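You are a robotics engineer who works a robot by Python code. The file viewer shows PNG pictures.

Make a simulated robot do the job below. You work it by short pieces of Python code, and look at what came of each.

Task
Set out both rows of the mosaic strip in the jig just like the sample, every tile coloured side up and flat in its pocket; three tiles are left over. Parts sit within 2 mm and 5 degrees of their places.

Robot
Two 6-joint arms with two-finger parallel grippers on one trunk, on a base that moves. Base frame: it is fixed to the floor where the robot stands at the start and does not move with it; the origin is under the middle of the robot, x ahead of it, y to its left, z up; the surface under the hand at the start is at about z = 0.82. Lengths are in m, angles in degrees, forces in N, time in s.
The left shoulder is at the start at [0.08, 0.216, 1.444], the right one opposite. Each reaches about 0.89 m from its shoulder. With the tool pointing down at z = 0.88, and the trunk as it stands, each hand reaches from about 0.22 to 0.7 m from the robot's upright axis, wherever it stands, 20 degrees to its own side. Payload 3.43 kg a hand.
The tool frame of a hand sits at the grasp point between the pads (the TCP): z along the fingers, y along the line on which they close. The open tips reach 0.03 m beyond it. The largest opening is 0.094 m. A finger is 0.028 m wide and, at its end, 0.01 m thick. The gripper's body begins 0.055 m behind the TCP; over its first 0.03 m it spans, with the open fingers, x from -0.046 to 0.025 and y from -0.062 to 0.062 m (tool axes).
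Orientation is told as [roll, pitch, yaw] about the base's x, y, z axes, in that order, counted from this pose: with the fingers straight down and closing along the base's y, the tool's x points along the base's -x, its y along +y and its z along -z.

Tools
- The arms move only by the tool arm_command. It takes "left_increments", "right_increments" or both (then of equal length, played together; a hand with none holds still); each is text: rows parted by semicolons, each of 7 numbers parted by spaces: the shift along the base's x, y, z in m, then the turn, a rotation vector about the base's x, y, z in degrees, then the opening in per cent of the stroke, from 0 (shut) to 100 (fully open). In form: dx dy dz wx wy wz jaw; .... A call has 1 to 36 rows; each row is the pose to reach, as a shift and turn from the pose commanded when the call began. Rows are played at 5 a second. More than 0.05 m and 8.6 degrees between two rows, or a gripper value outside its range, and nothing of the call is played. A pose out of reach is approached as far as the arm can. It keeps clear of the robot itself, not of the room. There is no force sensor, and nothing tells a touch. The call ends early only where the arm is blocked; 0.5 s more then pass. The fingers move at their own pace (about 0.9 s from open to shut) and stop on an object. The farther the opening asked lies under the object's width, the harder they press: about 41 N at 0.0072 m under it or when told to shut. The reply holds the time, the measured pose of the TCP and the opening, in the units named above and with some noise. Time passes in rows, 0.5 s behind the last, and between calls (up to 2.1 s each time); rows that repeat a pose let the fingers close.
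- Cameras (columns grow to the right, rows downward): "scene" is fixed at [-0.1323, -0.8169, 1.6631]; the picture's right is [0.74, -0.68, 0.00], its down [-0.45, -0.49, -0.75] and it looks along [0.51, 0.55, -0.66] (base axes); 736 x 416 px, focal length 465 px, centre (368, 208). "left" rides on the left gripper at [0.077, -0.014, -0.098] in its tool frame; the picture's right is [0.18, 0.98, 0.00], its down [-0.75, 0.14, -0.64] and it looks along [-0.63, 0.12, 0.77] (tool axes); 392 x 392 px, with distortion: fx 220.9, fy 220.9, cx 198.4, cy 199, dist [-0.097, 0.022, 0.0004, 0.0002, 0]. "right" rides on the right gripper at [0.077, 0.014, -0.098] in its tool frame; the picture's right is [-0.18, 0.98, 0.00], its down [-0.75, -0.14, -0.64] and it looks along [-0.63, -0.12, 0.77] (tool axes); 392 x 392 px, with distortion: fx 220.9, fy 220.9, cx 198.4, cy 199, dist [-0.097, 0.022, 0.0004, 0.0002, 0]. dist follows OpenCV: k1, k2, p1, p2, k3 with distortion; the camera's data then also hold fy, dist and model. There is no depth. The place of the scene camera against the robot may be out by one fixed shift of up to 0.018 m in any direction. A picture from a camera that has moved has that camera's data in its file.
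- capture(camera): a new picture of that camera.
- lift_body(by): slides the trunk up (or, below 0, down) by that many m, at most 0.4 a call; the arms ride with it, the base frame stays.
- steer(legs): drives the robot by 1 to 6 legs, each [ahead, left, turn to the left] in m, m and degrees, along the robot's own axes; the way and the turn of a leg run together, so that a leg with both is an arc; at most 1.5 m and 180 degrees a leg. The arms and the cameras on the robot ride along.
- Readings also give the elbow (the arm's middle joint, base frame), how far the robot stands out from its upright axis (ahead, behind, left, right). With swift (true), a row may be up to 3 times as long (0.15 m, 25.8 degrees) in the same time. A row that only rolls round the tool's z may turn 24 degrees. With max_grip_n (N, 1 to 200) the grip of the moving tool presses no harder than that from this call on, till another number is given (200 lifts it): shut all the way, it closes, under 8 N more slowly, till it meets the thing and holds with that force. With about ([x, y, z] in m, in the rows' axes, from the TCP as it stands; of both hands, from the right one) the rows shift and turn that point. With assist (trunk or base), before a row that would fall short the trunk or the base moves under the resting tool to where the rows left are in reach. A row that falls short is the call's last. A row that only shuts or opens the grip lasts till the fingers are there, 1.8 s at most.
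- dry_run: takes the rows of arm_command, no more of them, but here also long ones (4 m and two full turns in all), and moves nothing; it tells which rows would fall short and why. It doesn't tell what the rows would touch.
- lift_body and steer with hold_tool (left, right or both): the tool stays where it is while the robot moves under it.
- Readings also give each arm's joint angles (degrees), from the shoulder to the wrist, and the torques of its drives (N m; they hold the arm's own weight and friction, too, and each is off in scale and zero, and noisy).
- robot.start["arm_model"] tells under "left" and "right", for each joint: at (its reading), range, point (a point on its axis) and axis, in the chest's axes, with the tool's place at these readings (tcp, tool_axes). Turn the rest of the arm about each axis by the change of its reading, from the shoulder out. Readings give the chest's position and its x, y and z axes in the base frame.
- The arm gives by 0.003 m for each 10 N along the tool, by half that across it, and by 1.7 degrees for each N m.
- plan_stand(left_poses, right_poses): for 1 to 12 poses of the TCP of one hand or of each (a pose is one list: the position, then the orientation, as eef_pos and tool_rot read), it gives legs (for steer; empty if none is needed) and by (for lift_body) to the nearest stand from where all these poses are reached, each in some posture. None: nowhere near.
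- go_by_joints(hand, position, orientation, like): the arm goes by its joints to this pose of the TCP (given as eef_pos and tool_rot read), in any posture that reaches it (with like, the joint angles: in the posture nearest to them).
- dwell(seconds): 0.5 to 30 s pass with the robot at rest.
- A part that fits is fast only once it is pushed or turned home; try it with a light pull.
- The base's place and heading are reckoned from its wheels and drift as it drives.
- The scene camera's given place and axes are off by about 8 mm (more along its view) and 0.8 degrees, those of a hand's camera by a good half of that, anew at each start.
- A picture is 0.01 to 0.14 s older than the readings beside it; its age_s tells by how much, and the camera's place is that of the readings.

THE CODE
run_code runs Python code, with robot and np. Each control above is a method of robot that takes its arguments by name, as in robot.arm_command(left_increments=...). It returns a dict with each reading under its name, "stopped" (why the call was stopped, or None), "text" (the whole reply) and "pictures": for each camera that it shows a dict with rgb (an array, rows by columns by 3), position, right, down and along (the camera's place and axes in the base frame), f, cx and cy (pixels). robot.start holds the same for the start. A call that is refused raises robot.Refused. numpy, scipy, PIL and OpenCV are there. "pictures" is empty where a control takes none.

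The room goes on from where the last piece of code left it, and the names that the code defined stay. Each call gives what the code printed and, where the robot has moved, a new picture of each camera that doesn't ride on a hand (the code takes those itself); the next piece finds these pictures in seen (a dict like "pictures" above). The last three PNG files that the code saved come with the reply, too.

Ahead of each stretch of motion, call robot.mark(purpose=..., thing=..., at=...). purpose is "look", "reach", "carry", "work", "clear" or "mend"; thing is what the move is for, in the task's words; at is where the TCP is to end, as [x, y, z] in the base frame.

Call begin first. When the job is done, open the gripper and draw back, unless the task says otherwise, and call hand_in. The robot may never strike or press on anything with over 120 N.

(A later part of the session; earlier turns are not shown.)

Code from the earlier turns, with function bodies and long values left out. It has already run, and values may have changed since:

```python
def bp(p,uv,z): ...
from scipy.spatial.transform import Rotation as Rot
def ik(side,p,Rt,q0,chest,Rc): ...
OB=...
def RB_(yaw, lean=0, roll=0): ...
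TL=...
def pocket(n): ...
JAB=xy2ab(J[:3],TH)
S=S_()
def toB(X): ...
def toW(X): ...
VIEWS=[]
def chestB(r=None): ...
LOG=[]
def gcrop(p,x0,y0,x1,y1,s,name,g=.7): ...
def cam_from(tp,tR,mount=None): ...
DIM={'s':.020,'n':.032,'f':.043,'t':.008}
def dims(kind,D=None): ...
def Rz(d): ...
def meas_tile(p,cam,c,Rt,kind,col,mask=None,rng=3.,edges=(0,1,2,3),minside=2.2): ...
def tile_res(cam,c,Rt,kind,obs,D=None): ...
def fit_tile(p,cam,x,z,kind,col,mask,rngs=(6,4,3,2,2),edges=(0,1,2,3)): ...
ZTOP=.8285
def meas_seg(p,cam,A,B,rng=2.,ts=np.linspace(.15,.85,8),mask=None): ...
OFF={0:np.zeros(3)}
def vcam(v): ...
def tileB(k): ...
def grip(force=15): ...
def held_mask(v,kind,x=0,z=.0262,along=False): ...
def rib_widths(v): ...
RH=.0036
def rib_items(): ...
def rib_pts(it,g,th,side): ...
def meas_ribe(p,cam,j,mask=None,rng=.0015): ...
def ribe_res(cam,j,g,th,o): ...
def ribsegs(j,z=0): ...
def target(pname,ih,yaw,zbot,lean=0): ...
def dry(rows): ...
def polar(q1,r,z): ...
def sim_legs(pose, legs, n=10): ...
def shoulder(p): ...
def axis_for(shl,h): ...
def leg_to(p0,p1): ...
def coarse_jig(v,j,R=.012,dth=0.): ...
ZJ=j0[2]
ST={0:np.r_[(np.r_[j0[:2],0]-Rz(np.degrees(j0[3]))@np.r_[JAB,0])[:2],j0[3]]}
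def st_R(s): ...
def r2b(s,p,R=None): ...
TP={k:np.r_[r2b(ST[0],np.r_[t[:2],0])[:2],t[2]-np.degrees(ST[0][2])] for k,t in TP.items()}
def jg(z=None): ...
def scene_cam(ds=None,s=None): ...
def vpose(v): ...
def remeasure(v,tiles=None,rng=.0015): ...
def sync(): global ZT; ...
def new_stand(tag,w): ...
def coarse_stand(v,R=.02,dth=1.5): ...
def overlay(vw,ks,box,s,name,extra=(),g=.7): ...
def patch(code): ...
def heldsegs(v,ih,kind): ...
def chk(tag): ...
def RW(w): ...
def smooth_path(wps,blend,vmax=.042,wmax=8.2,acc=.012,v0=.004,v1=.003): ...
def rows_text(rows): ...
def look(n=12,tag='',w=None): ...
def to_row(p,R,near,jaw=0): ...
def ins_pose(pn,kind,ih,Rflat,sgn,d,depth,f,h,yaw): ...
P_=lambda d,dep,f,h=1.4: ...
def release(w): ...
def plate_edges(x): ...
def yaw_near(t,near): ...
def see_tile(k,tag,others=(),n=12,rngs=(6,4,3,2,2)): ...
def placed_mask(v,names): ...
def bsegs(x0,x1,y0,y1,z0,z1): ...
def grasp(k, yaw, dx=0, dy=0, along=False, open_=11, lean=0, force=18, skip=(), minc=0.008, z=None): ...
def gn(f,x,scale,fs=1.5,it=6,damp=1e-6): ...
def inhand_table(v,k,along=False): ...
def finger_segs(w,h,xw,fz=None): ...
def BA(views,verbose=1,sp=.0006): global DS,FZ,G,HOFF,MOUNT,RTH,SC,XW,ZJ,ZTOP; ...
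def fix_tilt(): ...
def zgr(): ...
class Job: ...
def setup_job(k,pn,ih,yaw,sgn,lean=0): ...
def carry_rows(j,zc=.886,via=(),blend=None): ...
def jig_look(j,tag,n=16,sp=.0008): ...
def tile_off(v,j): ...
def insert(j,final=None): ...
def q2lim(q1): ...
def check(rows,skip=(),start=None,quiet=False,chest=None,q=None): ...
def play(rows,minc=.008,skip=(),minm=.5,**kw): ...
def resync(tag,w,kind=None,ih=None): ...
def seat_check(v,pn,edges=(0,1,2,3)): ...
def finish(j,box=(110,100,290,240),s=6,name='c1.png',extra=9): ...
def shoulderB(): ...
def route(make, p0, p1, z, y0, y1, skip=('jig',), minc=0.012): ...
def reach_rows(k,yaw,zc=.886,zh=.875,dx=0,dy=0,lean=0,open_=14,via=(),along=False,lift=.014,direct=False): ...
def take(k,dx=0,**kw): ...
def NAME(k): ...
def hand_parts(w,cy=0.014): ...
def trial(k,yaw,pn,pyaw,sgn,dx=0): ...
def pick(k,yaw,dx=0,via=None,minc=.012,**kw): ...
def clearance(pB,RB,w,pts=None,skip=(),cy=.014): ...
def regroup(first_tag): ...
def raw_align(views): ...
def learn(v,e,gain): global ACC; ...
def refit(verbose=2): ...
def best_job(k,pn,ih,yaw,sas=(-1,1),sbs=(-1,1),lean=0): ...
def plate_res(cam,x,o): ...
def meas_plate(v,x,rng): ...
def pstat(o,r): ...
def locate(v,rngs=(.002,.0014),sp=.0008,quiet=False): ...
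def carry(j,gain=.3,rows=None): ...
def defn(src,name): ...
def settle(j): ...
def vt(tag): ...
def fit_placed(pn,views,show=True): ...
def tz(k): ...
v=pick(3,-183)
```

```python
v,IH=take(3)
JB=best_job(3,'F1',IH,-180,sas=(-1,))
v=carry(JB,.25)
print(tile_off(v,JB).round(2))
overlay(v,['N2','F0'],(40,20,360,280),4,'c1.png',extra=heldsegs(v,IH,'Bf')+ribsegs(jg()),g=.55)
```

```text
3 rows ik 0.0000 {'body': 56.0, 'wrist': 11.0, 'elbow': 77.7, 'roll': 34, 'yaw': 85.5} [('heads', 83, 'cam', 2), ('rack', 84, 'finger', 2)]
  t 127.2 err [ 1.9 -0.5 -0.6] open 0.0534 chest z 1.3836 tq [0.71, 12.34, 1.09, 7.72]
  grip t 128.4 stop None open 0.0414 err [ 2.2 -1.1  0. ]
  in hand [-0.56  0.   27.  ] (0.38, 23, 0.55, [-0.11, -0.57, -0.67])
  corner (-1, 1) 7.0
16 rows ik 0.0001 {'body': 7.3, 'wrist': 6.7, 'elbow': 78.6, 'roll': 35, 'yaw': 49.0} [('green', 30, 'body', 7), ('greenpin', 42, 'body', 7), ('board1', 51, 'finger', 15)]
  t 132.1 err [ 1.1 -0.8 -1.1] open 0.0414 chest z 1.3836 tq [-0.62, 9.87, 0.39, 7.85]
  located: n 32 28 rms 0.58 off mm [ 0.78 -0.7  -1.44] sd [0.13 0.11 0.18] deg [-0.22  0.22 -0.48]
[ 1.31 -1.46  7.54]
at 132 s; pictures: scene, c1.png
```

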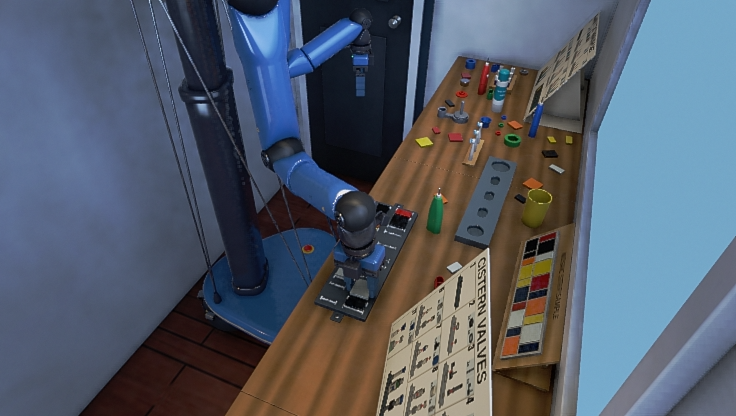

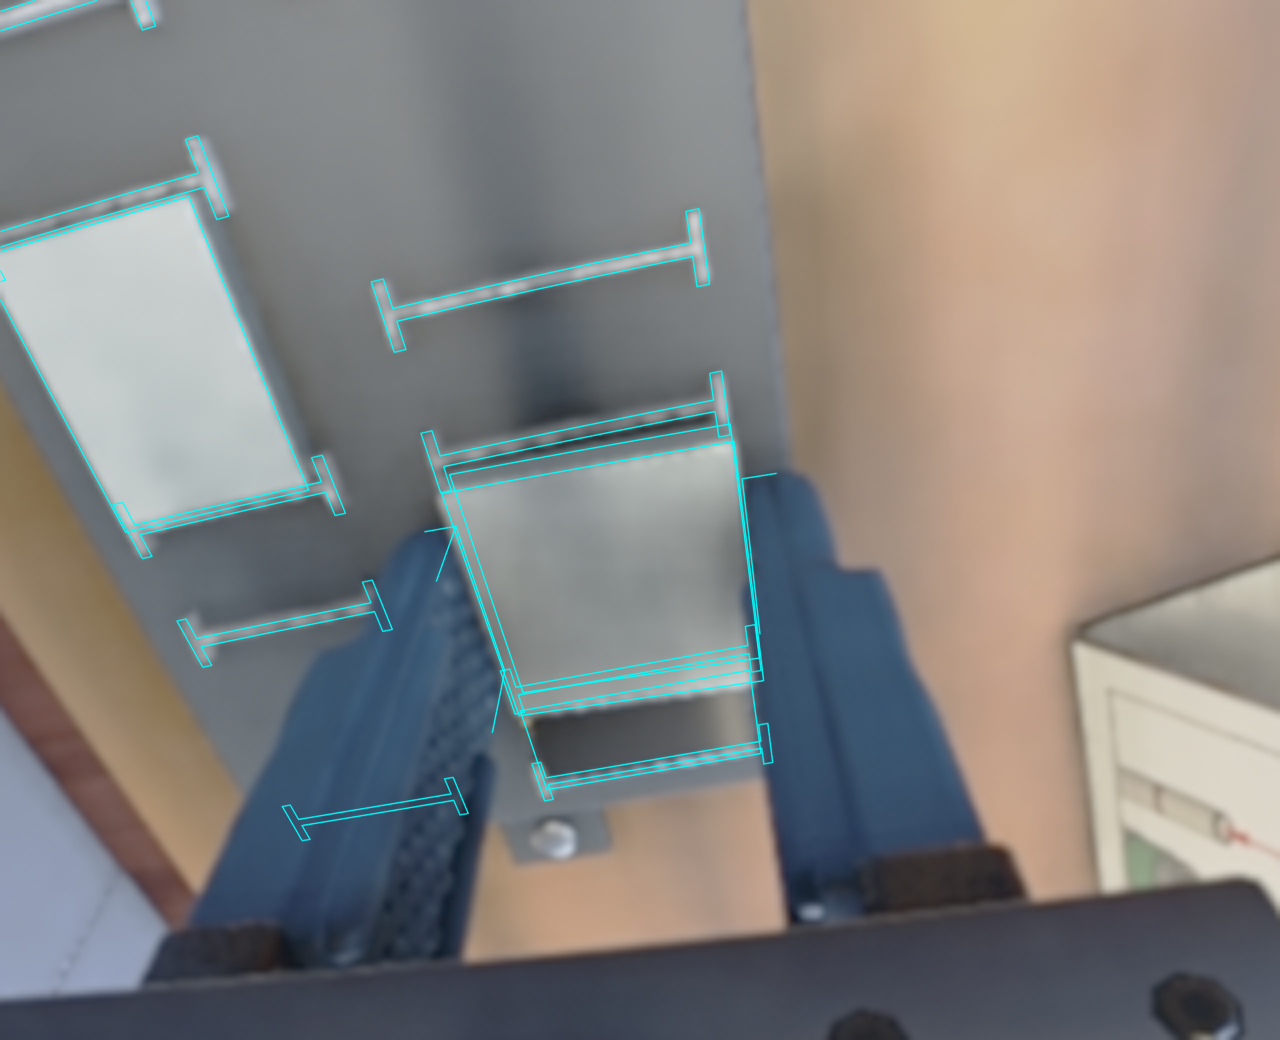

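```python
v=settle(JB)
v=finish(JB,(100,70,290,240),6,extra=8)
```

```text
9 rows ik 0.0000 {'body': 14.8, 'wrist': 8.9, 'elbow': 90.2, 'roll': 114, 'yaw': 48.5} [('board1', 49, 'finger', 2)]
  t 134.2 err [ 0.2 -1.5  0.7] open 0.0414 chest z 1.3837 tq [-0.73, 9.12, 0.81, 6.5]
  located: n 27 24 rms 0.68 off mm [-0.4  -0.39  0.71] sd [0.12 0.1  0.18] deg [-0.17  0.09 -0.37]
  tile rel pocket (a,b, underside vs rib top) mm [-0.56 -0.36 -2.72] aimed depth 3.6
  release t 135.2 None 0.0514
  located: n 32 26 rms 0.67 off mm [ 1.13 -0.87 -0.86] sd [0.11 0.09 0.17] deg [-0.01  0.1  -0.26]
  seat: edge residual px (model outside +) {'-a': (-0.04, 9), '-b': (-0.14, 9), '+a': (-0.72, 9), '+b': (-1.08, 1)}
at 135 s; pictures: scene, c1.png
```

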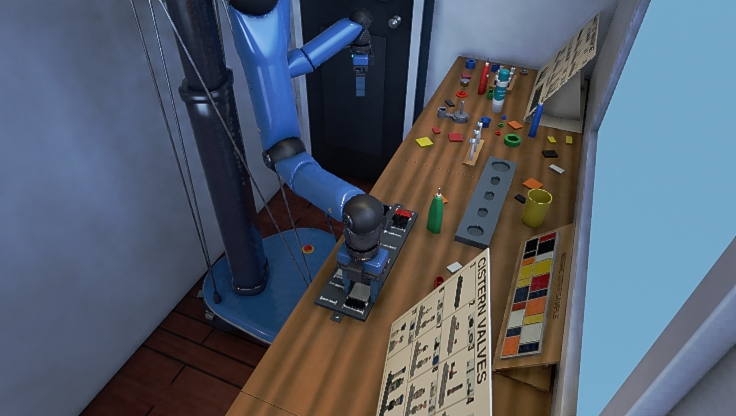

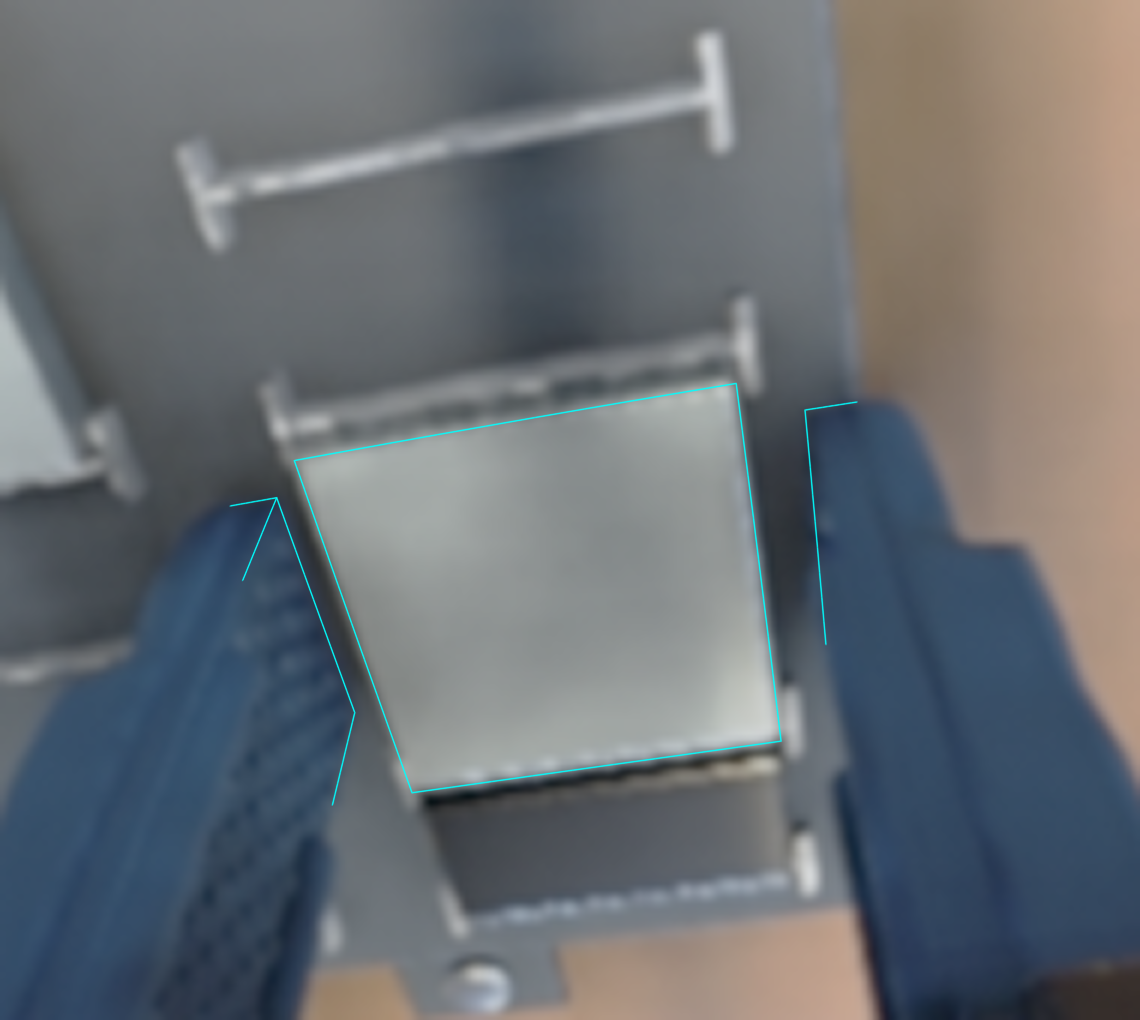

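```python
for n,f in OB.items():
    try: print(n,[ (np.round(c.cell_contents,3).tolist() if np.size(c.cell_contents)<13 else '..') for c in f.__closure__] if f.__closure__ else '', f.__code__.co_freevars)
    except Exception as e: print(n,e)
```

```text
green [407, -524.5, 118, 16] ('a', 'b', 'h', 'r')
greenpin [407, -524.5, 141, 3] ('a', 'b', 'h', 'r')
blue [968, -698, 120, 13] ('a', 'b', 'h', 'r')
bluepin [968, -698, 144, 3] ('a', 'b', 'h', 'r')
red [1192, -481, 145, 14] ('a', 'b', 'h', 'r')
spray [1090, -556, 150, 19] ('a', 'b', 'h', 'r')
cup [540, -755, 94, 31] ('a', 'b', 'h', 'r')
rack [[0.862, -0.524, 0.836], [0.708, -0.562, 0.77]] ('hi', 'lo')
heads [[0.858, -0.53, 0.898], [0.732, -0.552, 0.77]] ('hi', 'lo')
block [[0.77, -0.583, 0.846], [0.383, -0.678, 0.77]] ('hi', 'lo')
valve [975, -452, 26, 29] ('a', 'b', 'h', 'r')
vpin [975, -452, 70, 5] ('a', 'b', 'h', 'r')
varm [[0.992, -0.372, 0.85], [0.955, -0.45, 0.77]] ('hi', 'lo')
ring [897, -642, 20, 27] ('a', 'b', 'h', 'r')
funnel [975, -538, 24, 19] ('a', 'b', 'h', 'r')
cap1 [933, -592, 9, 10] ('a', 'b', 'h', 'r')
cap2 [987, -592, 9, 10] ('a', 'b', 'h', 'r')
cap3 [1040, -592, 9, 10] ('a', 'b', 'h', 'r')
disc [1148, -415, 14, 23] ('a', 'b', 'h', 'r')
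steel [1240, -403, 20, 17] ('a', 'b', 'h', 'r')
gtube [1170, -515, 38, 12] ('a', 'b', 'h', 'r')
rack2 [[1.385, -0.498, 0.89], [1.228, -0.587, 0.77]] ('hi', 'lo')
rtube [212, -590, 36, 11] ('a', 'b', 'h', 'r')
board1 ['..'] ('E',)
board2 ['..'] ('E',)
sample ['..'] ('E',)
wall [[2.0, -0.863, 2.82], [-1.0, -1.0, 0.77]] ('hi', 'lo')
sill [[0.88, -0.842, 0.976], [-1.0, -0.9, 0.92]] ('hi', 'lo')
jamb [[0.88, -0.842, 2.82], [0.825, -0.9, 0.92]] ('hi', 'lo')
endwall [[2.0, 1.0, 2.82], [1.49, -1.0, -0.08]] ('hi', 'lo')
lwall [[2.0, 0.9, 2.82], [-1.0, 0.51, -0.08]] ('hi', 'lo')
jig [[0.443, -0.347, 0.832], [0.076, -0.469, 0.766]] ('hi', 'lo')
at 135 s; pictures: none, as the robot has not moved
```

```python
def chest_for(shl,h,z):
    ax=axis_for(shl,h); return np.r_[ax[:2],z],Rz(h)
def q_guess(p,yaw,chest):
    ch,Rc=chest; sh=ch+Rc@[.0796,-.2156,0]; az=np.degrees(np.arctan2(*(p[:2]-sh[:2])[::-1])); hd=np.degrees(np.arctan2(Rc[1,0],Rc[0,0]))
    return np.array([(hd-az+180)%360-180,10,0,90,0,-100,(az-yaw+180)%360-180])
def marg1(p,yaw,chest,lean=0,roll=0):
    q,e,pts=ik('right',np.array(p),RB_(yaw,lean,roll),q_guess(np.array(p),yaw,chest),*chest)
    return q,e,min(q[1]-q2lim(q[0]),115+q[5],q[3]-12,107-abs(q[0]),172-abs(q[6]))
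JOBS=[(9,'N3'),(12,'N5'),(17,'N1'),(14,'N4'),(11,'N0'),(15,'F7'),(7,'F6'),(10,'F4'),(8,'F5'),(13,'F2'),(16,'F3')]
for shl in((.71,-.235),(.69,-.22),(.67,-.235)):
  print(shl,axis_for(shl,-66).round(3))
  for z in(1.40,1.384,1.35,1.32,1.29):
    ch=chest_for(shl,-66,z); out=[]
    for k,pn in JOBS:
        m=[]
        for p,yw in((np.r_[TP[k][:2],.853],-66),(np.r_[TP[k][:2],.886],-66),(np.r_[JAB+pocket(pn),.864],-180),(np.r_[JAB+pocket(pn),.886],-180)):
            q,e,mm=marg1(p,yw,ch); m.append(mm if e<.001 else -99)
        out.append('%d:%d/%d'%(k,min(m[:2]),min(m[2:])))
    print('  ',z,' '.join(out))
```

```text
(0.71, -0.235) [  0.875  -0.075 -66.   ]
   1.4 9:10/9 12:19/11 17:15/7 14:24/10 11:16/-99 15:25/10 7:14/12 10:9/16 8:8/15 13:-99/13 16:17/14
   1.384 9:7/9 12:25/10 17:13/7 14:20/10 11:13/-99 15:22/8 7:11/9 10:6/15 8:5/12 13:-99/13 16:14/14
   1.35 9:0/9 12:19/4 17:7/7 14:14/7 11:8/6 15:16/2 7:4/3 10:0/10 8:-99/7 13:-99/13 16:8/13
   1.32 9:-99/5 12:14/-99 17:2/7 14:9/2 11:3/6 15:11/-99 7:-99/-99 10:-99/5 8:-99/2 13:-99/13 16:3/8
   1.29 9:-99/0 12:9/-99 17:-99/7 14:5/-99 11:-99/6 15:6/-99 7:-99/-99 10:-99/0 8:-99/-99 13:15/8 16:-99/4
(0.69, -0.22) [  0.855  -0.06  -66.   ]
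   1.4 9:9/11 12:-99/12 17:17/9 14:24/12 11:19/-99 15:18/10 7:12/11 10:10/17 8:8/14 13:-99/15 16:18/17
   1.384 9:6/11 12:-99/9 17:14/9 14:24/11 11:16/8 15:25/7 7:9/9 10:7/14 8:5/11 13:-99/15 16:16/17
   1.35 9:0/8 12:23/3 17:8/9 14:18/5 11:10/8 15:19/1 7:2/3 10:1/8 8:-99/6 13:-99/15 16:10/12
   1.32 9:-99/3 12:18/-99 17:3/9 14:13/1 11:5/8 15:14/-99 7:-99/-99 10:-99/4 8:-99/1 13:-99/11 16:5/7
   1.29 9:-99/-99 12:13/-99 17:-99/7 14:8/-99 11:1/8 15:9/-99 7:-99/-99 10:-99/-99 8:-99/-99 13:-99/6 16:0/2
(0.67, -0.235) [  0.835  -0.075 -66.   ]
   1.4 9:9/10 12:-99/10 17:15/8 14:26/11 11:19/7 15:26/9 7:12/10 10:10/15 8:8/12 13:-99/14 16:17/16
   1.384 9:6/10 12:9/8 17:12/8 14:23/9 11:16/7 15:24/6 7:9/7 10:8/12 8:5/10 13:-99/14 16:14/15
   1.35 9:0/6 12:23/2 17:6/8 14:16/4 11:10/7 15:17/0 7:3/1 10:2/6 8:-99/4 13:-99/13 16:8/9
   1.32 9:-99/1 12:17/-99 17:1/8 14:11/-99 11:5/7 15:12/-99 7:-99/-99 10:-99/1 8:-99/-99 13:-99/8 16:3/4
   1.29 9:-99/-99 12:12/-99 17:-99/3 14:7/-99 11:1/7 15:7/-99 7:-99/-99 10:-99/-99 8:-99/-99 13:-99/3 16:-99/0
at 135 s; pictures: none, as the robot has not moved
```

```python
LOOSE=[5,7,8,9,10,11,12,13,14,15,16,17,19,23]
def tile_ob(k):
    def f(P):
        d=np.abs((P-np.r_[TP[k][:2],ZTOP-.02])@Rz(TP[k][2]))-np.r_[np.array(dims(TL[k][1]))/2,.02]
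        return np.linalg.norm(np.maximum(d,0),axis=1)+np.minimum(d.max(1),0)
    return f
def gpose(k,yaw,dx,dy,lean,z=None):
    z=z or zgr(); return np.r_[TP[k][:2],z-.03]-RB_(yaw)@[dx,dy,0]-RB_(yaw,lean)@[0,0,.03]
def gopen(k,off,dy,along=False,m=8):
    L,Wd=dims(TL[k][1])[::-1 if along else 1]; o=np.radians(off); return (L*np.cos(o)+Wd*abs(np.sin(o))+2*abs(dy))*1e3+m
def gclear(k,yaw0,off,dx,dy,lean,along=False,others=()):
    p=gpose(k,yaw0+off,dx,dy,lean); R=RB_(yaw0+off,lean); w=gopen(k,off,dy,along)/1e3
    c=clearance(p,R,w); f=p+hand_parts(round(w,3))['finger'][0]@R.T if others else None
    c=c+[(tile_ob(o)(f).min()+.006,'T%d'%o,'finger') for o in others]; c.sort(); return c
def search(k,yaw0,dxs,along=False,others=(),leans=(0,),offs=(-15,-8,0,8,15),dys=(-.008,0,.008),top=3):
    res=[]
    for off in offs:
        for dx in dxs:
            for dy in dys:
                for ln in leans:
                    c=gclear(k,yaw0,off,dx,dy,ln,along,others); res.append((min(c[0][0],.02)-abs(off)*.00008-abs(dy)*.1-abs(ln)*.0001-abs(dx)*.05,off,dx,dy,ln,[(n,p,round(d*1e3)) for d,n,p in c[:3]]))
    res.sort(key=lambda t:-t[0])
    for r in res[:top]: print('  T%d yaw0 %.0f off %d dx %.0f dy %.0f lean %d'%(k,yaw0,r[1],r[2]*1e3,r[3]*1e3,r[4]),r[5])
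import time; t0=time.time()
for lns in((0,),(-8,8)):
    print('leans',lns)
    search(12,TP[12][2]-90,(-.004,.004,.008),others=(13,14),leans=lns,top=2)
    search(13,TP[13][2]-90,(-.008,-.004,.004),leans=lns,top=2)
    search(15,TP[15][2]-90,(-.008,-.004,.004),others=(14,),leans=lns,top=2)
    search(17,TP[17][2]-90,(-.004,.004,.008),others=(16,),leans=lns,top=2)
    print(time.time()-t0)
```

```text
leans (0,)
  T12 yaw0 -65 off 8 dx 4 dy 8 lean 0 [('blue', 'cam', 12), ('blue', 'body', 12), ('T14', 'finger', 20)]
  T12 yaw0 -65 off 15 dx 8 dy 8 lean 0 [('blue', 'body', 12), ('blue', 'cam', 17), ('T13', 'finger', 20)]
  T13 yaw0 -84 off -15 dx -8 dy 0 lean 0 [('wall', 'back', 9), ('board2', 'body', 11), ('blue', 'cam', 14)]
  T13 yaw0 -84 off -15 dx -8 dy 8 lean 0 [('blue', 'cam', 7), ('wall', 'back', 10), ('bluepin', 'cam', 17)]
  T15 yaw0 -28 off -15 dx -8 dy -8 lean 0 [('sill', 'body', 7), ('sill', 'back', 15), ('sill', 'finger', 16)]
  T15 yaw0 -28 off -8 dx -8 dy -8 lean 0 [('sill', 'body', 5), ('sill', 'finger', 15), ('sill', 'back', 18)]
  T17 yaw0 -27 off -15 dx 8 dy 0 lean 0 [('block', 'finger', 1), ('cup', 'body', 4), ('cup', 'finger', 16)]
  T17 yaw0 -27 off -8 dx 8 dy 0 lean 0 [('block', 'finger', 0), ('cup', 'body', 5), ('cup', 'finger', 19)]
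0.5703413486480713
leans (-8, 8)
  T12 yaw0 -65 off 15 dx 8 dy 8 lean -8 [('blue', 'cam', 17), ('T13', 'finger', 20), ('board2', 'body', 22)]
  T12 yaw0 -65 off 15 dx 4 dy 8 lean -8 [('blue', 'cam', 17), ('blue', 'body', 19), ('blue', 'finger', 21)]
  T13 yaw0 -84 off -15 dx 4 dy 0 lean 8 [('wall', 'back', 9), ('board2', 'body', 10), ('blue', 'cam', 14)]
  T13 yaw0 -84 off -15 dx -4 dy 0 lean 8 [('board2', 'body', 9), ('blue', 'cam', 14), ('board2', 'finger', 16)]
  T15 yaw0 -28 off -15 dx -8 dy -8 lean 8 [('sill', 'body', 16), ('T14', 'finger', 17), ('sill', 'finger', 22)]
  T15 yaw0 -28 off -8 dx -8 dy -8 lean 8 [('sill', 'body', 13), ('sill', 'finger', 19), ('T14', 'finger', 22)]
  T17 yaw0 -27 off -15 dx 8 dy 0 lean -8 [('block', 'finger', 3), ('cup', 'body', 10), ('cup', 'finger', 18)]
  T17 yaw0 -27 off -15 dx 8 dy 8 lean -8 [('block', 'finger', 3), ('cup', 'body', 4), ('cup', 'finger', 5)]
1.5806498527526855
at 135 s; pictures: none, as the robot has not moved
```

```python
ch,Rc=chestB(); p0=np.r_[ch[:2],np.degrees(np.arctan2(Rc[1,0],Rc[0,0]))]
odo=S.r['robot x, y, heading']; p0b=np.r_[toB([odo[0],odo[1],0])[:2],odo[2]-S.th]; print(p0,p0b)
p1=axis_for((.688,-.235),p0b[2]); leg=leg_to(p0b,p1); print(p1,np.round(leg,4))
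Dl=p1[:2]-p0b[:2]; yw=-50
pre=np.r_[TP[9][:2]-Dl,.888,yw,0,46,0]; c=S.cmd
mk=lambda via:smooth_path([c,np.r_[c[:2],.888,c[3:]]]+[np.r_[x[:4],0,46,0] for x in via]+[pre],[(.016,.03)]+[.08]*len(via))
ROWS=route(mk,c[:2],pre[:2],.888,c[3],yw); check(ROWS,('jig',)); print(ROWS[::2].round(3))
for t in np.linspace(0,1,6):
    p=pre[:3]+np.r_[Dl*t,0]; chs=(np.r_[p0b[:2]+Dl*t,ch[2]],Rc); q,e,pts=ik('right',p,RB_(yw),q_guess(p,yw,chs),*chs); print(p.round(3),[(n,k,round(d*1e3)) for d,n,k in clearance(p,RB_(yw),.046,pts)[:2]])
print('left',toB(S.r['left_eef_pos'])+np.r_[Dl,0],toB(S.r['left_elbow'])+np.r_[Dl,0],S.r['stands out'])
```

```text
[  0.49704   0.0364  -66.29441] [  0.49701   0.03818 -66.47447]
[  0.85391  -0.07596 -66.47447] [0.2471 0.2817 0.    ]
20 rows ik 0.0001 {'body': 2.8, 'wrist': 5.1, 'elbow': 90.9, 'roll': 114, 'yaw': 51.2} [('board1', 46, 'finger', 0), ('green', 102, 'body', 9), ('rtube', 114, 'finger', 1)]
[[   0.135   -0.437    0.874 -179.966    0.      49.399    0.   ]
 [   0.162   -0.428    0.888 -170.697    0.      49.076    0.   ]
 [   0.207   -0.413    0.888 -155.136    0.      48.533    0.   ]
 [   0.253   -0.398    0.888 -139.468    0.      47.987    0.   ]
 [   0.298   -0.382    0.888 -123.8      0.      47.44     0.   ]
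 [   0.344   -0.367    0.888 -108.132    0.      46.894    0.   ]
 [   0.389   -0.351    0.888  -92.464    0.      46.366    0.   ]
 [   0.432   -0.331    0.888  -76.796    0.      46.055    0.   ]
 [   0.473   -0.305    0.888  -61.301    0.      46.       0.   ]
 [   0.498   -0.288    0.888  -51.63     0.      46.       0.   ]]
[ 0.503 -0.286  0.888] [('jig', 'finger', 57), ('jig', 'body', 116)]
[ 0.574 -0.308  0.888] [('jig', 'finger', 103), ('jig', 'body', 137)]
[ 0.645 -0.331  0.888] [('jig', 'finger', 167), ('heads', 'back', 174)]
[ 0.717 -0.354  0.888] [('heads', 'body', 138), ('heads', 'back', 138)]
[ 0.788 -0.377  0.888] [('heads', 'body', 111), ('heads', 'finger', 115)]
[ 0.86  -0.4    0.888] [('varm', 'finger', 61), ('valve', 'finger', 74)]
left [ 1.28033 -0.21093  0.9128 ] [ 1.0353 -0.0289  1.0243] [0.359, 0.388, 0.4, 0.573]
at 135 s; pictures: none, as the robot has not moved
```

```python
robot.mark(purpose='reach',thing=NAME(9),at=list(toW(np.r_[TP[9][:2],zgr()])))
play(ROWS,skip=('jig',))
r0=S.r; odo0=np.array(r0['robot x, y, heading']); cw=toW(S.cmd[:3]); Rw=S.BM@RW(S.cmd)
r=robot.steer(legs=[[round(float(leg[0]),3),round(float(leg[1]),3),0]]); print(r['text']); S.r=r; LOG.append((S.cmd.copy(),{k:v_ for k,v_ in r.items() if k!='pictures'}))
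odo1=np.array(r['robot x, y, heading']); print(odo0,odo1)
```

```text
20 rows ik 0.0001 {'body': 2.8, 'wrist': 5.1, 'elbow': 90.9, 'roll': 114, 'yaw': 51.2} [('board1', 46, 'finger', 0), ('green', 102, 'body', 9), ('rtube', 114, 'finger', 1)]
  t 140.1 err [ 1.2 -1.6  0.2] open 0.0461 chest z 1.3836 tq [0.02, 3.71, 0.64, 8.12]
clock: 142.5
left_eef_pos: [1.259, 0.3638, 0.9114]
left_tool_rot: [-0.1, 0.2, -40.2]
left_opening: 0.094
left_joint angles: [29.9, -15.1, 0.0, 128.8, 0.0, -113.8, -29.9]
left_joint torques: [0.02, 2.32, 0.18, 6.94, 0.02, 0.0, -0.05]
left_elbow: [0.9562, 0.4164, 1.0228]
right_eef_pos: [0.963, 0.01, 0.8868]
right_tool_rot: [0.1, 0.0, -23.9]
right_opening: 0.0461
right_joint angles: [-23.0, -17.9, 0.0, 126.4, 0.2, -108.4, 6.8]
right_joint torques: [0.23, 1.75, 0.91, 8.14, -0.03, -0.08, -0.14]
right_elbow: [0.6628, 0.1004, 1.0289]
trunk travel left (down, up): [-0.715, 0.125]
robot x, y, heading: [0.8168, 0.2943, -40.1]
stands out: [0.349, 0.375, 0.403, 0.352]
chest position: [0.818, 0.297, 1.3835]
chest axes: [[0.7637, -0.6456, -0.0018], [0.6456, 0.7637, -0.0024], [0.0029, 0.0006, 1.0]]
[  0.4394   0.2452 -40.8   ] [  0.8168   0.2943 -40.1   ]
at 142 s; pictures: scene
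```

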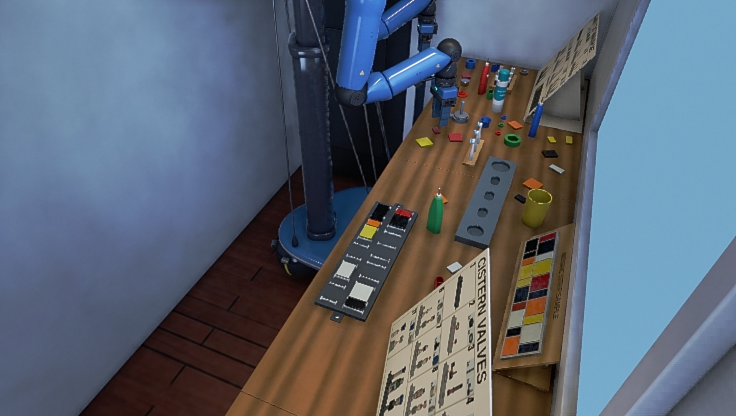

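```python
M=Rz(odo1[2]-odo0[2]); cw1=M@(cw-np.r_[odo0[:2],0])+np.r_[odo1[:2],0]; c_odo=to_row(toB(cw1),S.BM.T@M@Rw,-50,46)
s=S.stand; S.stand=s+1; ST[s+1]=ST[s].copy(); OFF[s+1]=np.zeros(3); G2=[]; ACC=np.zeros(3)
S.cmd=c_odo.copy(); v=look(24,'stand3'); c_cam=to_row(toB(v['tp']),S.BM.T@v['tR'],-50,46)
print(c_odo.round(4),c_cam.round(4),toB(S.r['right_eef_pos']).round(4),shoulderB())
overlay(v,[7,8,9],(0,0,392,392),3,'c1.png')
```

```text
[  0.868   -0.4047   0.888  -49.3     -0.      46.      -0.    ] [  0.8686  -0.4021   0.887  -49.7353   0.0071  46.      -0.0998] [ 0.8669 -0.4006  0.8868] [ 0.69632 -0.23986  1.38387]
at 142 s; pictures: c1.png
```

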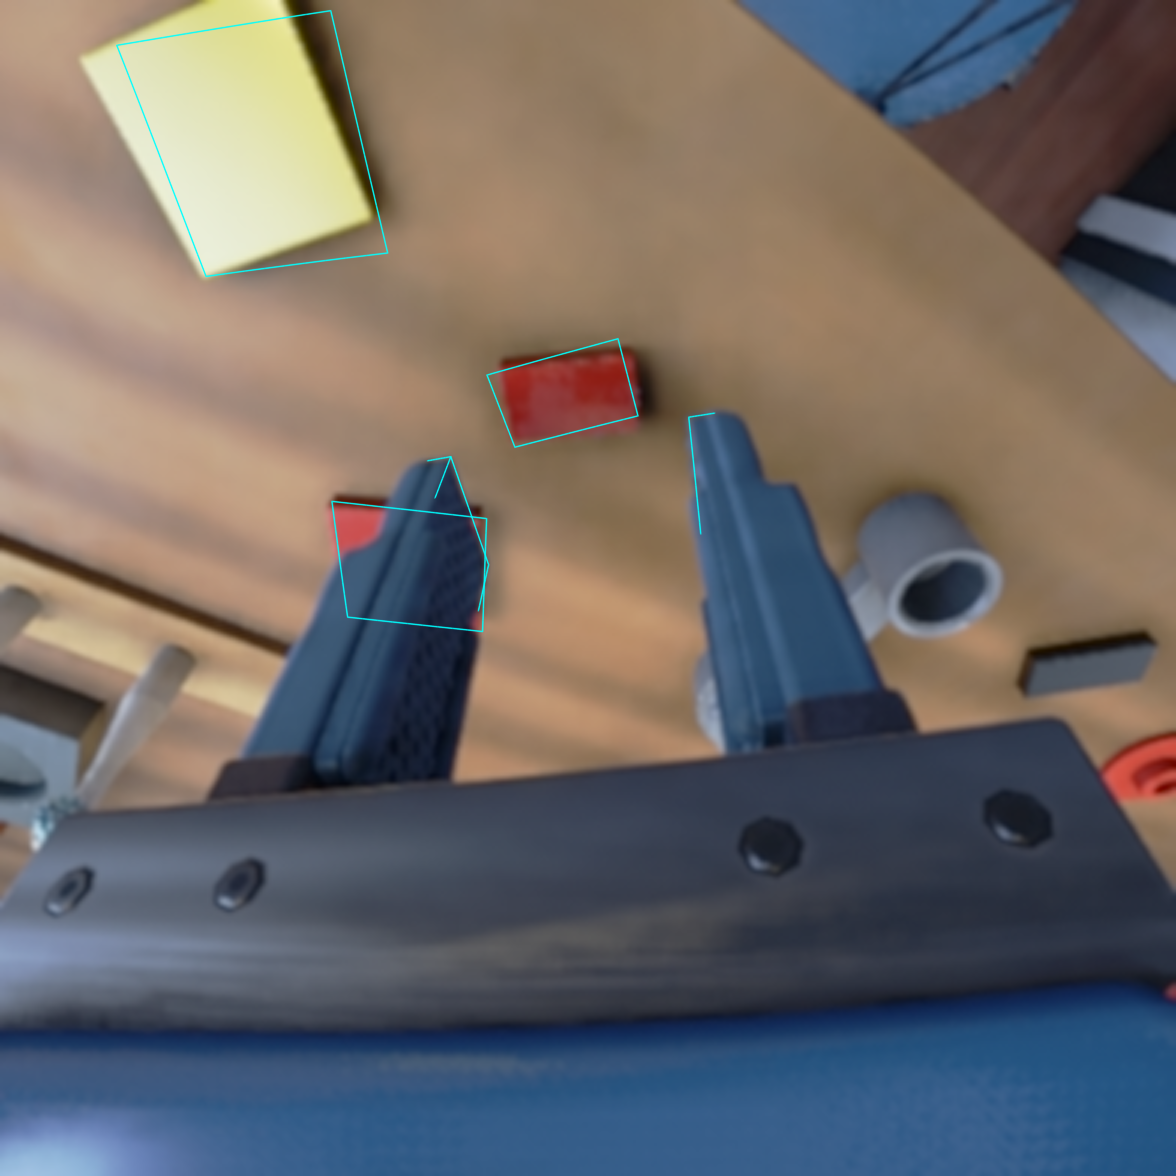

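```python
v3=v
overlay(vt('hover6'),[7,8,9],(0,0,392,392),3,'c1.png')
overlay(vt('hover3'),[7,8,9],(0,0,392,392),2,'c2.png')
def edge_pts(w,b0=-.318,rng=9,z=.8185):
    cam=vcam(w); out=[]
    for a in np.arange(-.1,1.3,.01):
        P0=np.array([a,b0,z]); rel=P0-cam['position']
        if rel@cam['along']<.66*np.linalg.norm(rel) or np.linalg.norm(rel[:2])>.22: continue
        o=meas_seg(w,cam,P0-[.003,0,0],P0+[.003,0,0],rng,[.5],w['mask'])
        if len(o): out.append(bp(cam,o[0,1:3],z)[:2])
    return np.array(out).reshape(-1,2)
for t in('hoverN2','hoverF1','hoverN6','hoverN7','hoverN9','hoverF9','hover2','hover3','stand3'):
    E=edge_pts(vt(t))
    if len(E)>4:
        pf=np.polyfit(E[:,0],E[:,1],1); res=E[:,1]-np.polyval(pf,E[:,0]); k=np.abs(res)<max(.0006,2*np.median(np.abs(res))); pf=np.polyfit(E[k,0],E[k,1],1)
        print(t,len(E),k.sum(),'a',E[k,0].min().round(3),E[k,0].max().round(3),'b mid %.4f'%np.polyval(pf,E[k,0].mean()),'slope deg %.2f'%np.degrees(pf[0]),'rms %.2f'%(1e3*np.std(E[k,1]-np.polyval(pf,E[k,0]))))
```

```text
hoverN2 10 10 a 0.169 0.26 b mid -0.3160 slope deg 0.20 rms 0.06
hoverF1 9 9 a 0.099 0.18 b mid -0.3160 slope deg 0.17 rms 0.01
hoverN6 9 9 a 0.31 0.39 b mid -0.3167 slope deg 0.29 rms 0.24
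hoverN7 9 9 a 0.34 0.42 b mid -0.3167 slope deg 0.28 rms 0.22
hoverN9 9 9 a 0.41 0.49 b mid -0.3159 slope deg 0.44 rms 0.09
hoverF9 10 10 a 0.379 0.47 b mid -0.3162 slope deg 0.42 rms 0.08
hover2 10 9 a 0.539 0.629 b mid -0.3149 slope deg 0.96 rms 0.08
hover3 9 9 a 0.619 0.7 b mid -0.3154 slope deg 0.52 rms 0.08
stand3 13 13 a 0.86 0.98 b mid -0.3165 slope deg 0.66 rms 0.15
at 142 s; pictures: c1.png, c2.png
```

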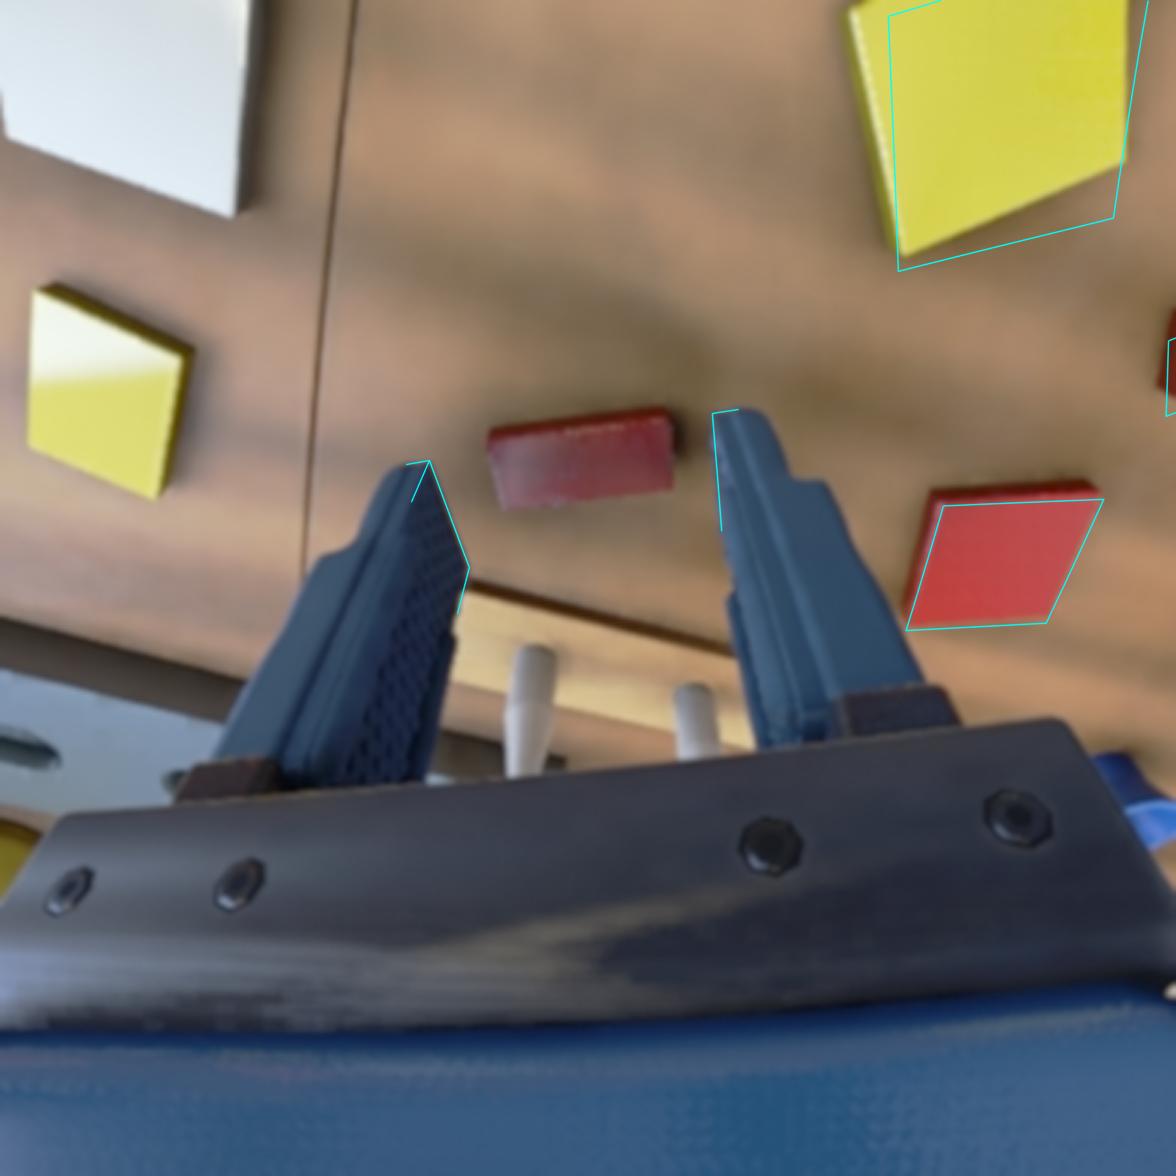

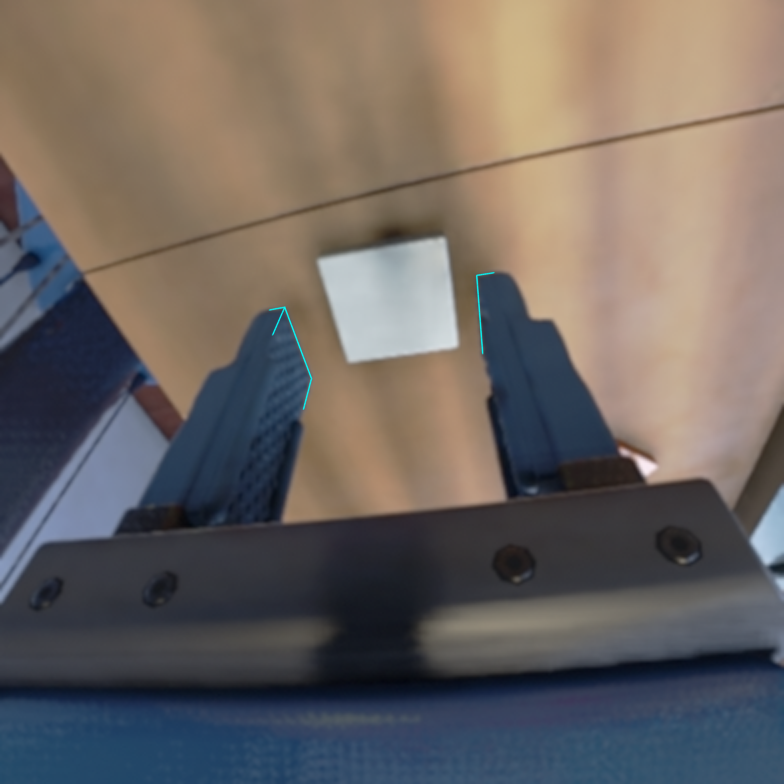

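```python
def tcam(w):  # camera with the measured (not the commanded) tool orientation
    return cam_from(*r2b(ST[w['stand']],w['cp']+OFF[w['stand']],w['tR']))
FT={}
for t in('hover6','grip6','stand3'):
    w=vt(t)
    for k,x0 in((7,TP[7]+[-.002,.003,9]),(8,TP[8]),(9,TP[9]+[.002,.001,-10]),(10,TP[10])):
        if t!='stand3' and k>8: continue
        x,obs,rms=fit_tile(w,tcam(w),x0,ZTOP,TL[k][1],TL[k][0],w['mask'],(8,6,4,3,2,2))
        if x is not None: print(t,k,(x*[1e3,1e3,1]).round(1),len(obs),round(rms,2)); FT[t,k]=x
```

```text
hover6 7 [ 776.6 -382.    44.9] 27 0.46
hover6 8 [ 845.4 -467.3   24.3] 34 0.16
grip6 7 [ 777.3 -382.7   44.5] 26 0.1
grip6 8 [ 846.6 -468.3   24.1] 53 0.29
stand3 7 [ 776.5 -384.5   44.8] 31 0.09
stand3 9 [ 861.7 -399.6   35.6] 45 0.29
stand3 10 [1061.8 -393.1   42.4] 22 0.15
at 142 s; pictures: none, as the robot has not moved
```

```python
S.cmd[:2]+=[.0005,.002]; S.cmd[3]=-49.5; v3['cp']=toW(S.cmd[:3]); v3['cR']=S.BM@RW(S.cmd)
TP[8]=(FT['hover6',8]+FT['grip6',8])/2
for k in(7,9,10):
    x,obs,rms=fit_tile(v3,tcam(v3),FT['stand3',k]+[.0005,.002,0],ZTOP,TL[k][1],TL[k][0],v3['mask'],(3,2,2)); TP[k]=x; print(k,(x*[1e3,1e3,1]).round(1),len(obs),round(rms,2))
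v,IH=take(9,dx=-.0035)
overlay(v,[],(100,70,300,260),5,'c1.png',extra=heldsegs(v,IH,'Sn'))
print(S.r['chest axes'],shoulderB())
```

```text
7 [ 777.  -382.5   44.8] 31 0.09
9 [ 862.2 -397.6   35.6] 45 0.28
10 [1062.3 -391.1   42.4] 22 0.15
4 rows ik 0.0001 {'body': 24.5, 'wrist': 7.3, 'elbow': 110.0, 'roll': 161, 'yaw': 84.4} [('varm', 52, 'finger', 1), ('valve', 67, 'finger', 0), ('vpin', 77, 'back', 3)]
  t 144.2 err [-3.4  2.   0.3] open 0.0479 chest z 1.3831 tq [-0.19, 2.76, 0.57, 7.62]
  grip t 145.6 stop None open 0.0312 err [-3.5  1.8  0.6]
  in hand [-5.41  0.   27.  ] (-0.68, 20, 0.25, [0.08, 0.07, 0.13])
[[0.7636, -0.6457, -0.0001], [0.6457, 0.7636, -0.0001], [0.0001, 0.0, 1.0]] [ 0.69125 -0.23996  1.38311]
at 146 s; pictures: scene, c1.png
```

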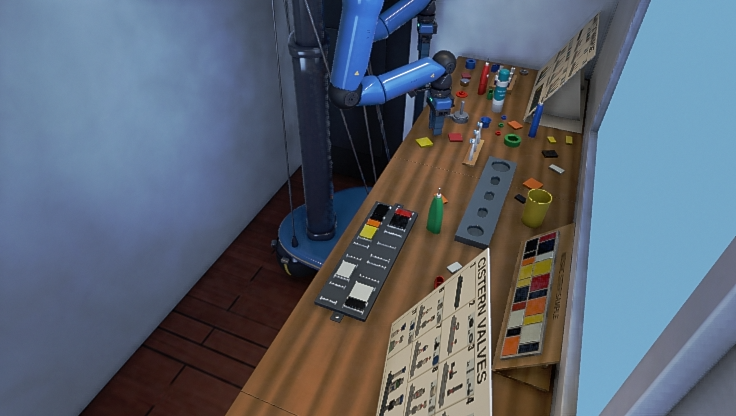

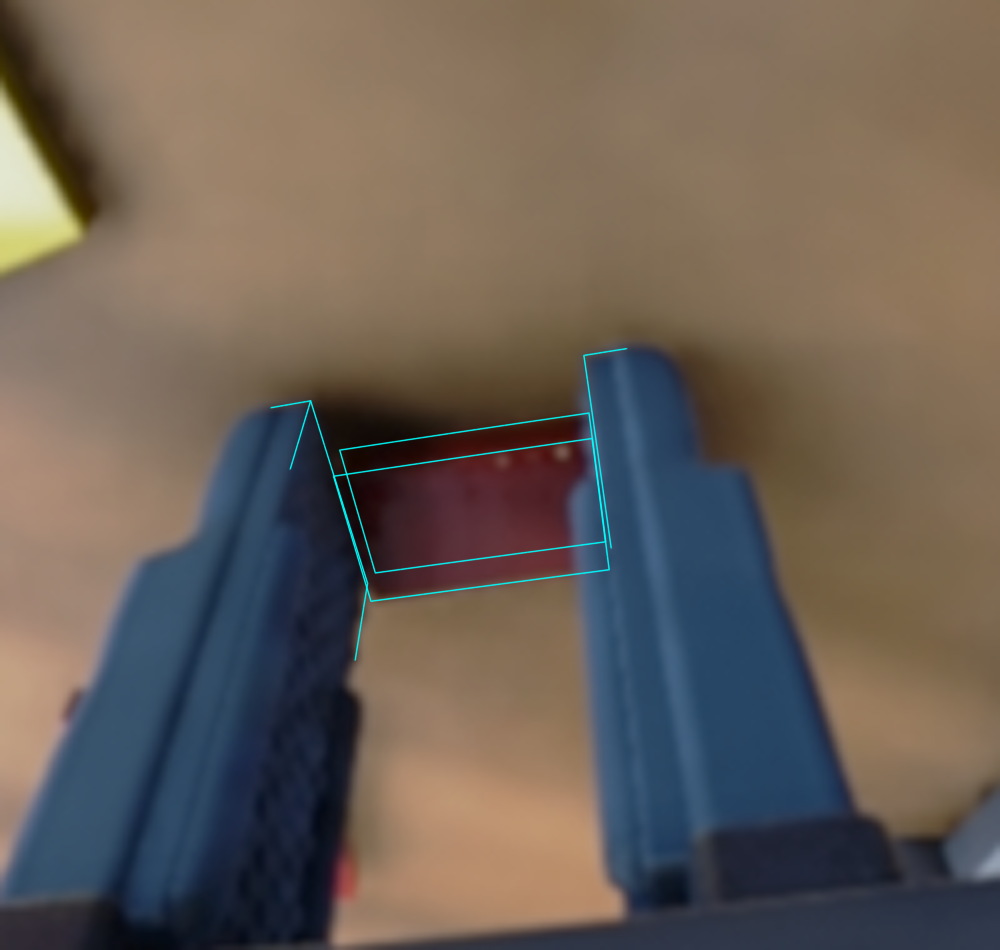

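```python
vg=v
x,obs,rms=fit_tile(vg,tcam(vg),TP[7],ZTOP,'Bf','yellow',vg['mask'],(8,6,4,3,2,2)); print((x*[1e3,1e3,1]).round(1),len(obs),rms)
x10,obs,rms=fit_tile(vg,tcam(vg),TP[10],ZTOP,'Sf','black',vg['mask'],(4,3,2,2)); print(x10,len(obs),rms)
E=edge_pts(vg); pf=np.polyfit(E[:,0],E[:,1],1); print(len(E),E[:,1].mean(),np.degrees(pf[0]))
print(to_row(toB(vg['tp']),S.BM.T@vg['tR'],-50).round(4),S.cmd.round(4),S.r['robot x, y, heading'])
print(np.mean([(toB(r['right_eef_pos'])-c[:3])*1e3 for c,r in LOG[-26:-4]],0))
```

```text
[ 780.2 -383.3   44.9] 38 0.4121240453335701
None 0 None
10 -0.31558330588235844 0.2543820198961009
[  0.856   -0.3941   0.8532 -54.507    0.0728   0.      -0.0955] [  0.8602  -0.3947   0.8531 -54.4139   0.       0.       0.    ] [0.8142, 0.2937, -40.2]
[ 1.16774 -0.98827  0.35025]
at 146 s; pictures: none, as the robot has not moved
```

```python
S.cmd[:2]+=[-.003,.001]; vg['cp']=toW(S.cmd[:3])
def thru(c,vias,end,tail=(),jaw=None,first=None,blend=.09,lastb=(.04,.014),**kw):
    # c -> (first) -> vias [a,b,z(,yaw)] -> tail -> end ; missing yaw/lean/roll shared out by length
    P=[c]+([] if first is None else [first])+[np.r_[x,np.full(7-len(x),np.nan)] for x in vias]+list(tail)+[end]; P=np.array([np.r_[p,np.zeros(7-len(p))] for p in P],float)
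    s=np.r_[0,np.cumsum(np.linalg.norm(np.diff(P[:,:3],axis=0),axis=1))]
    for k in(3,4,6):
        ok=~np.isnan(P[:,k]); P[:,k]=np.interp(s,s[ok],P[ok,k])
    P[np.isnan(P[:,5]),5]=end[5] if jaw is None else jaw
    bl=([] if first is None else [(max(.004,min(.02,first[2]-c[2]-.007)),.04)])+[blend]*len(vias)+[lastb]*len(tail)
    return smooth_path(P,bl,**kw)
def carry_via(j,vias,zc=.886,z0=.886,h=7,first=None,**kw):
    c=S.cmd; tg=j.pose(-1,-h,1); last=np.array(vias[-1][:2]) if vias else c[:2]; u=(tg[:2]-last)/np.linalg.norm(tg[:2]-last)
    if first is None: first=np.r_[c[:2],z0,c[3:5],0,c[6]]
    return thru(c,vias,tg,[np.r_[tg[:2]-u*.012,max(zc,tg[2]+.007),tg[3:]]],0,first,**kw)
JB=best_job(9,'N3',IH,-180,sas=(-1,))
t0=time.time()
for vs in([[.62,-.535,.886],[.42,-.42,.886]],[[.62,-.55,.886],[.42,-.42,.886]],[[.60,-.54,.886],[.43,-.415,.886]],[[.63,-.565,.886],[.43,-.415,.886]]):
    ROWS=carry_via(JB,vs,h=10); check(ROWS,('jig',))
print(time.time()-t0)
```

```text
corner (-1, -1) 9.3
21 rows ik 0.0000 {'body': 3.8, 'wrist': 1.5, 'elbow': 58.2, 'roll': 155, 'yaw': 10.1} [('rack', 17, 'tile', 6), ('heads', 22, 'finger', 6), ('green', 24, 'back', 13)]
21 rows ik 0.0000 {'body': 5.9, 'wrist': 1.5, 'elbow': 58.2, 'roll': 155, 'yaw': 10.1} [('heads', 14, 'finger', 6), ('rack', 16, 'tile', 6), ('green', 21, 'back', 13)]
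21 rows ik 0.0000 {'body': 4.3, 'wrist': 1.4, 'elbow': 58.2, 'roll': 155, 'yaw': 10.1} [('rack', 20, 'tile', 6), ('heads', 26, 'finger', 6), ('green', 27, 'back', 13)]
21 rows ik 0.0001 {'body': 6.3, 'wrist': 1.3, 'elbow': 58.2, 'roll': 155, 'yaw': 10.1} [('heads', 8, 'finger', 6), ('rack', 15, 'tile', 6), ('block', 20, 'tile', 8)]
0.6919801235198975
at 146 s; pictures: none, as the robot has not moved
```

```python
def carry_via(j,vias,zc=.886,z0=.886,h=7,first=None,**kw):
    c=S.cmd; tg=j.pose(-1,-h,1); last=np.array(vias[-1][:2]) if vias else c[:2]; u=(tg[:2]-last)/np.linalg.norm(tg[:2]-last)
    if first is None: first=np.r_[c[:2],z0,c[3:5],0,c[6]]
    vias=[np.r_[x,[np.nan,0,0,0][len(x)-3:]] for x in vias]
    return thru(c,vias,tg,[np.r_[tg[:2]-u*.012,max(zc,tg[2]+.007),tg[3:]]],0,first,**kw)
for vs in([[.60,-.54,.886],[.43,-.41,.886]],[[.595,-.535,.886],[.44,-.41,.886]],[[.72,-.465,.886],[.60,-.54,.886],[.44,-.41,.886]]):
    ROWS=carry_via(JB,vs,h=10); check(ROWS,('jig',))
ROWS=carry_via(JB,[[.595,-.535,.886],[.44,-.41,.886]],h=10); print(ROWS.round(3)); print(robot.dry_run(right_increments=rows_text(ROWS))['text'])
```

```text
21 rows ik 0.0001 {'body': 3.0, 'wrist': 4.2, 'elbow': 58.2, 'roll': 155, 'yaw': 10.1} [('rack', 20, 'tile', 6), ('heads', 27, 'finger', 6), ('green', 36, 'back', 13)]
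21 rows ik 0.0000 {'body': 2.2, 'wrist': 4.0, 'elbow': 58.2, 'roll': 155, 'yaw': 10.1} [('rack', 22, 'tile', 6), ('heads', 31, 'finger', 6), ('green', 39, 'back', 13)]
21 rows ik 0.0001 {'body': 3.3, 'wrist': 4.0, 'elbow': 58.2, 'roll': 155, 'yaw': 10.1} [('rack', 22, 'tile', 6), ('heads', 30, 'finger', 6), ('block', 38, 'tile', 8)]
[[   0.857   -0.394    0.863  -54.414    0.       0.       0.   ]
 [   0.85    -0.398    0.88   -55.885    0.       0.       0.   ]
 [   0.823   -0.412    0.886  -61.353    0.       0.       0.   ]
 [   0.787   -0.431    0.886  -68.448    0.       0.       0.   ]
 [   0.752   -0.451    0.886  -75.621    0.       0.       0.   ]
 [   0.716   -0.47     0.886  -82.794    0.       0.       0.   ]
 [   0.68    -0.489    0.886  -89.967    0.       0.       0.   ]
 [   0.643   -0.505    0.886  -97.483    0.       0.       0.   ]
 [   0.605   -0.511    0.886 -105.398    0.       0.       0.   ]
 [   0.569   -0.504    0.886 -113.313    0.       0.       0.   ]
 [   0.533   -0.485    0.886 -121.114    0.       0.       0.   ]
 [   0.502   -0.46     0.886 -128.333   -0.01     0.       0.006]
 [   0.468   -0.438    0.886 -135.659   -0.209    0.       0.129]
 [   0.431   -0.42     0.886 -143.095   -0.677    0.       0.417]
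 [   0.393   -0.407    0.886 -150.518   -1.415    0.       0.871]
 [   0.353   -0.399    0.887 -157.807   -2.399    0.       1.477]
 [   0.313   -0.393    0.887 -164.982   -3.509    0.       2.16 ]
 [   0.274   -0.388    0.887 -172.022   -4.601    0.       2.832]
 [   0.243   -0.384    0.887 -177.212   -5.405    0.       3.327]
 [   0.224   -0.382    0.884 -179.728   -5.796    0.       3.568]
 [   0.216   -0.381    0.881 -180.185   -5.866    0.       3.611]]
every row is in reach
at 146 s; pictures: scene
```

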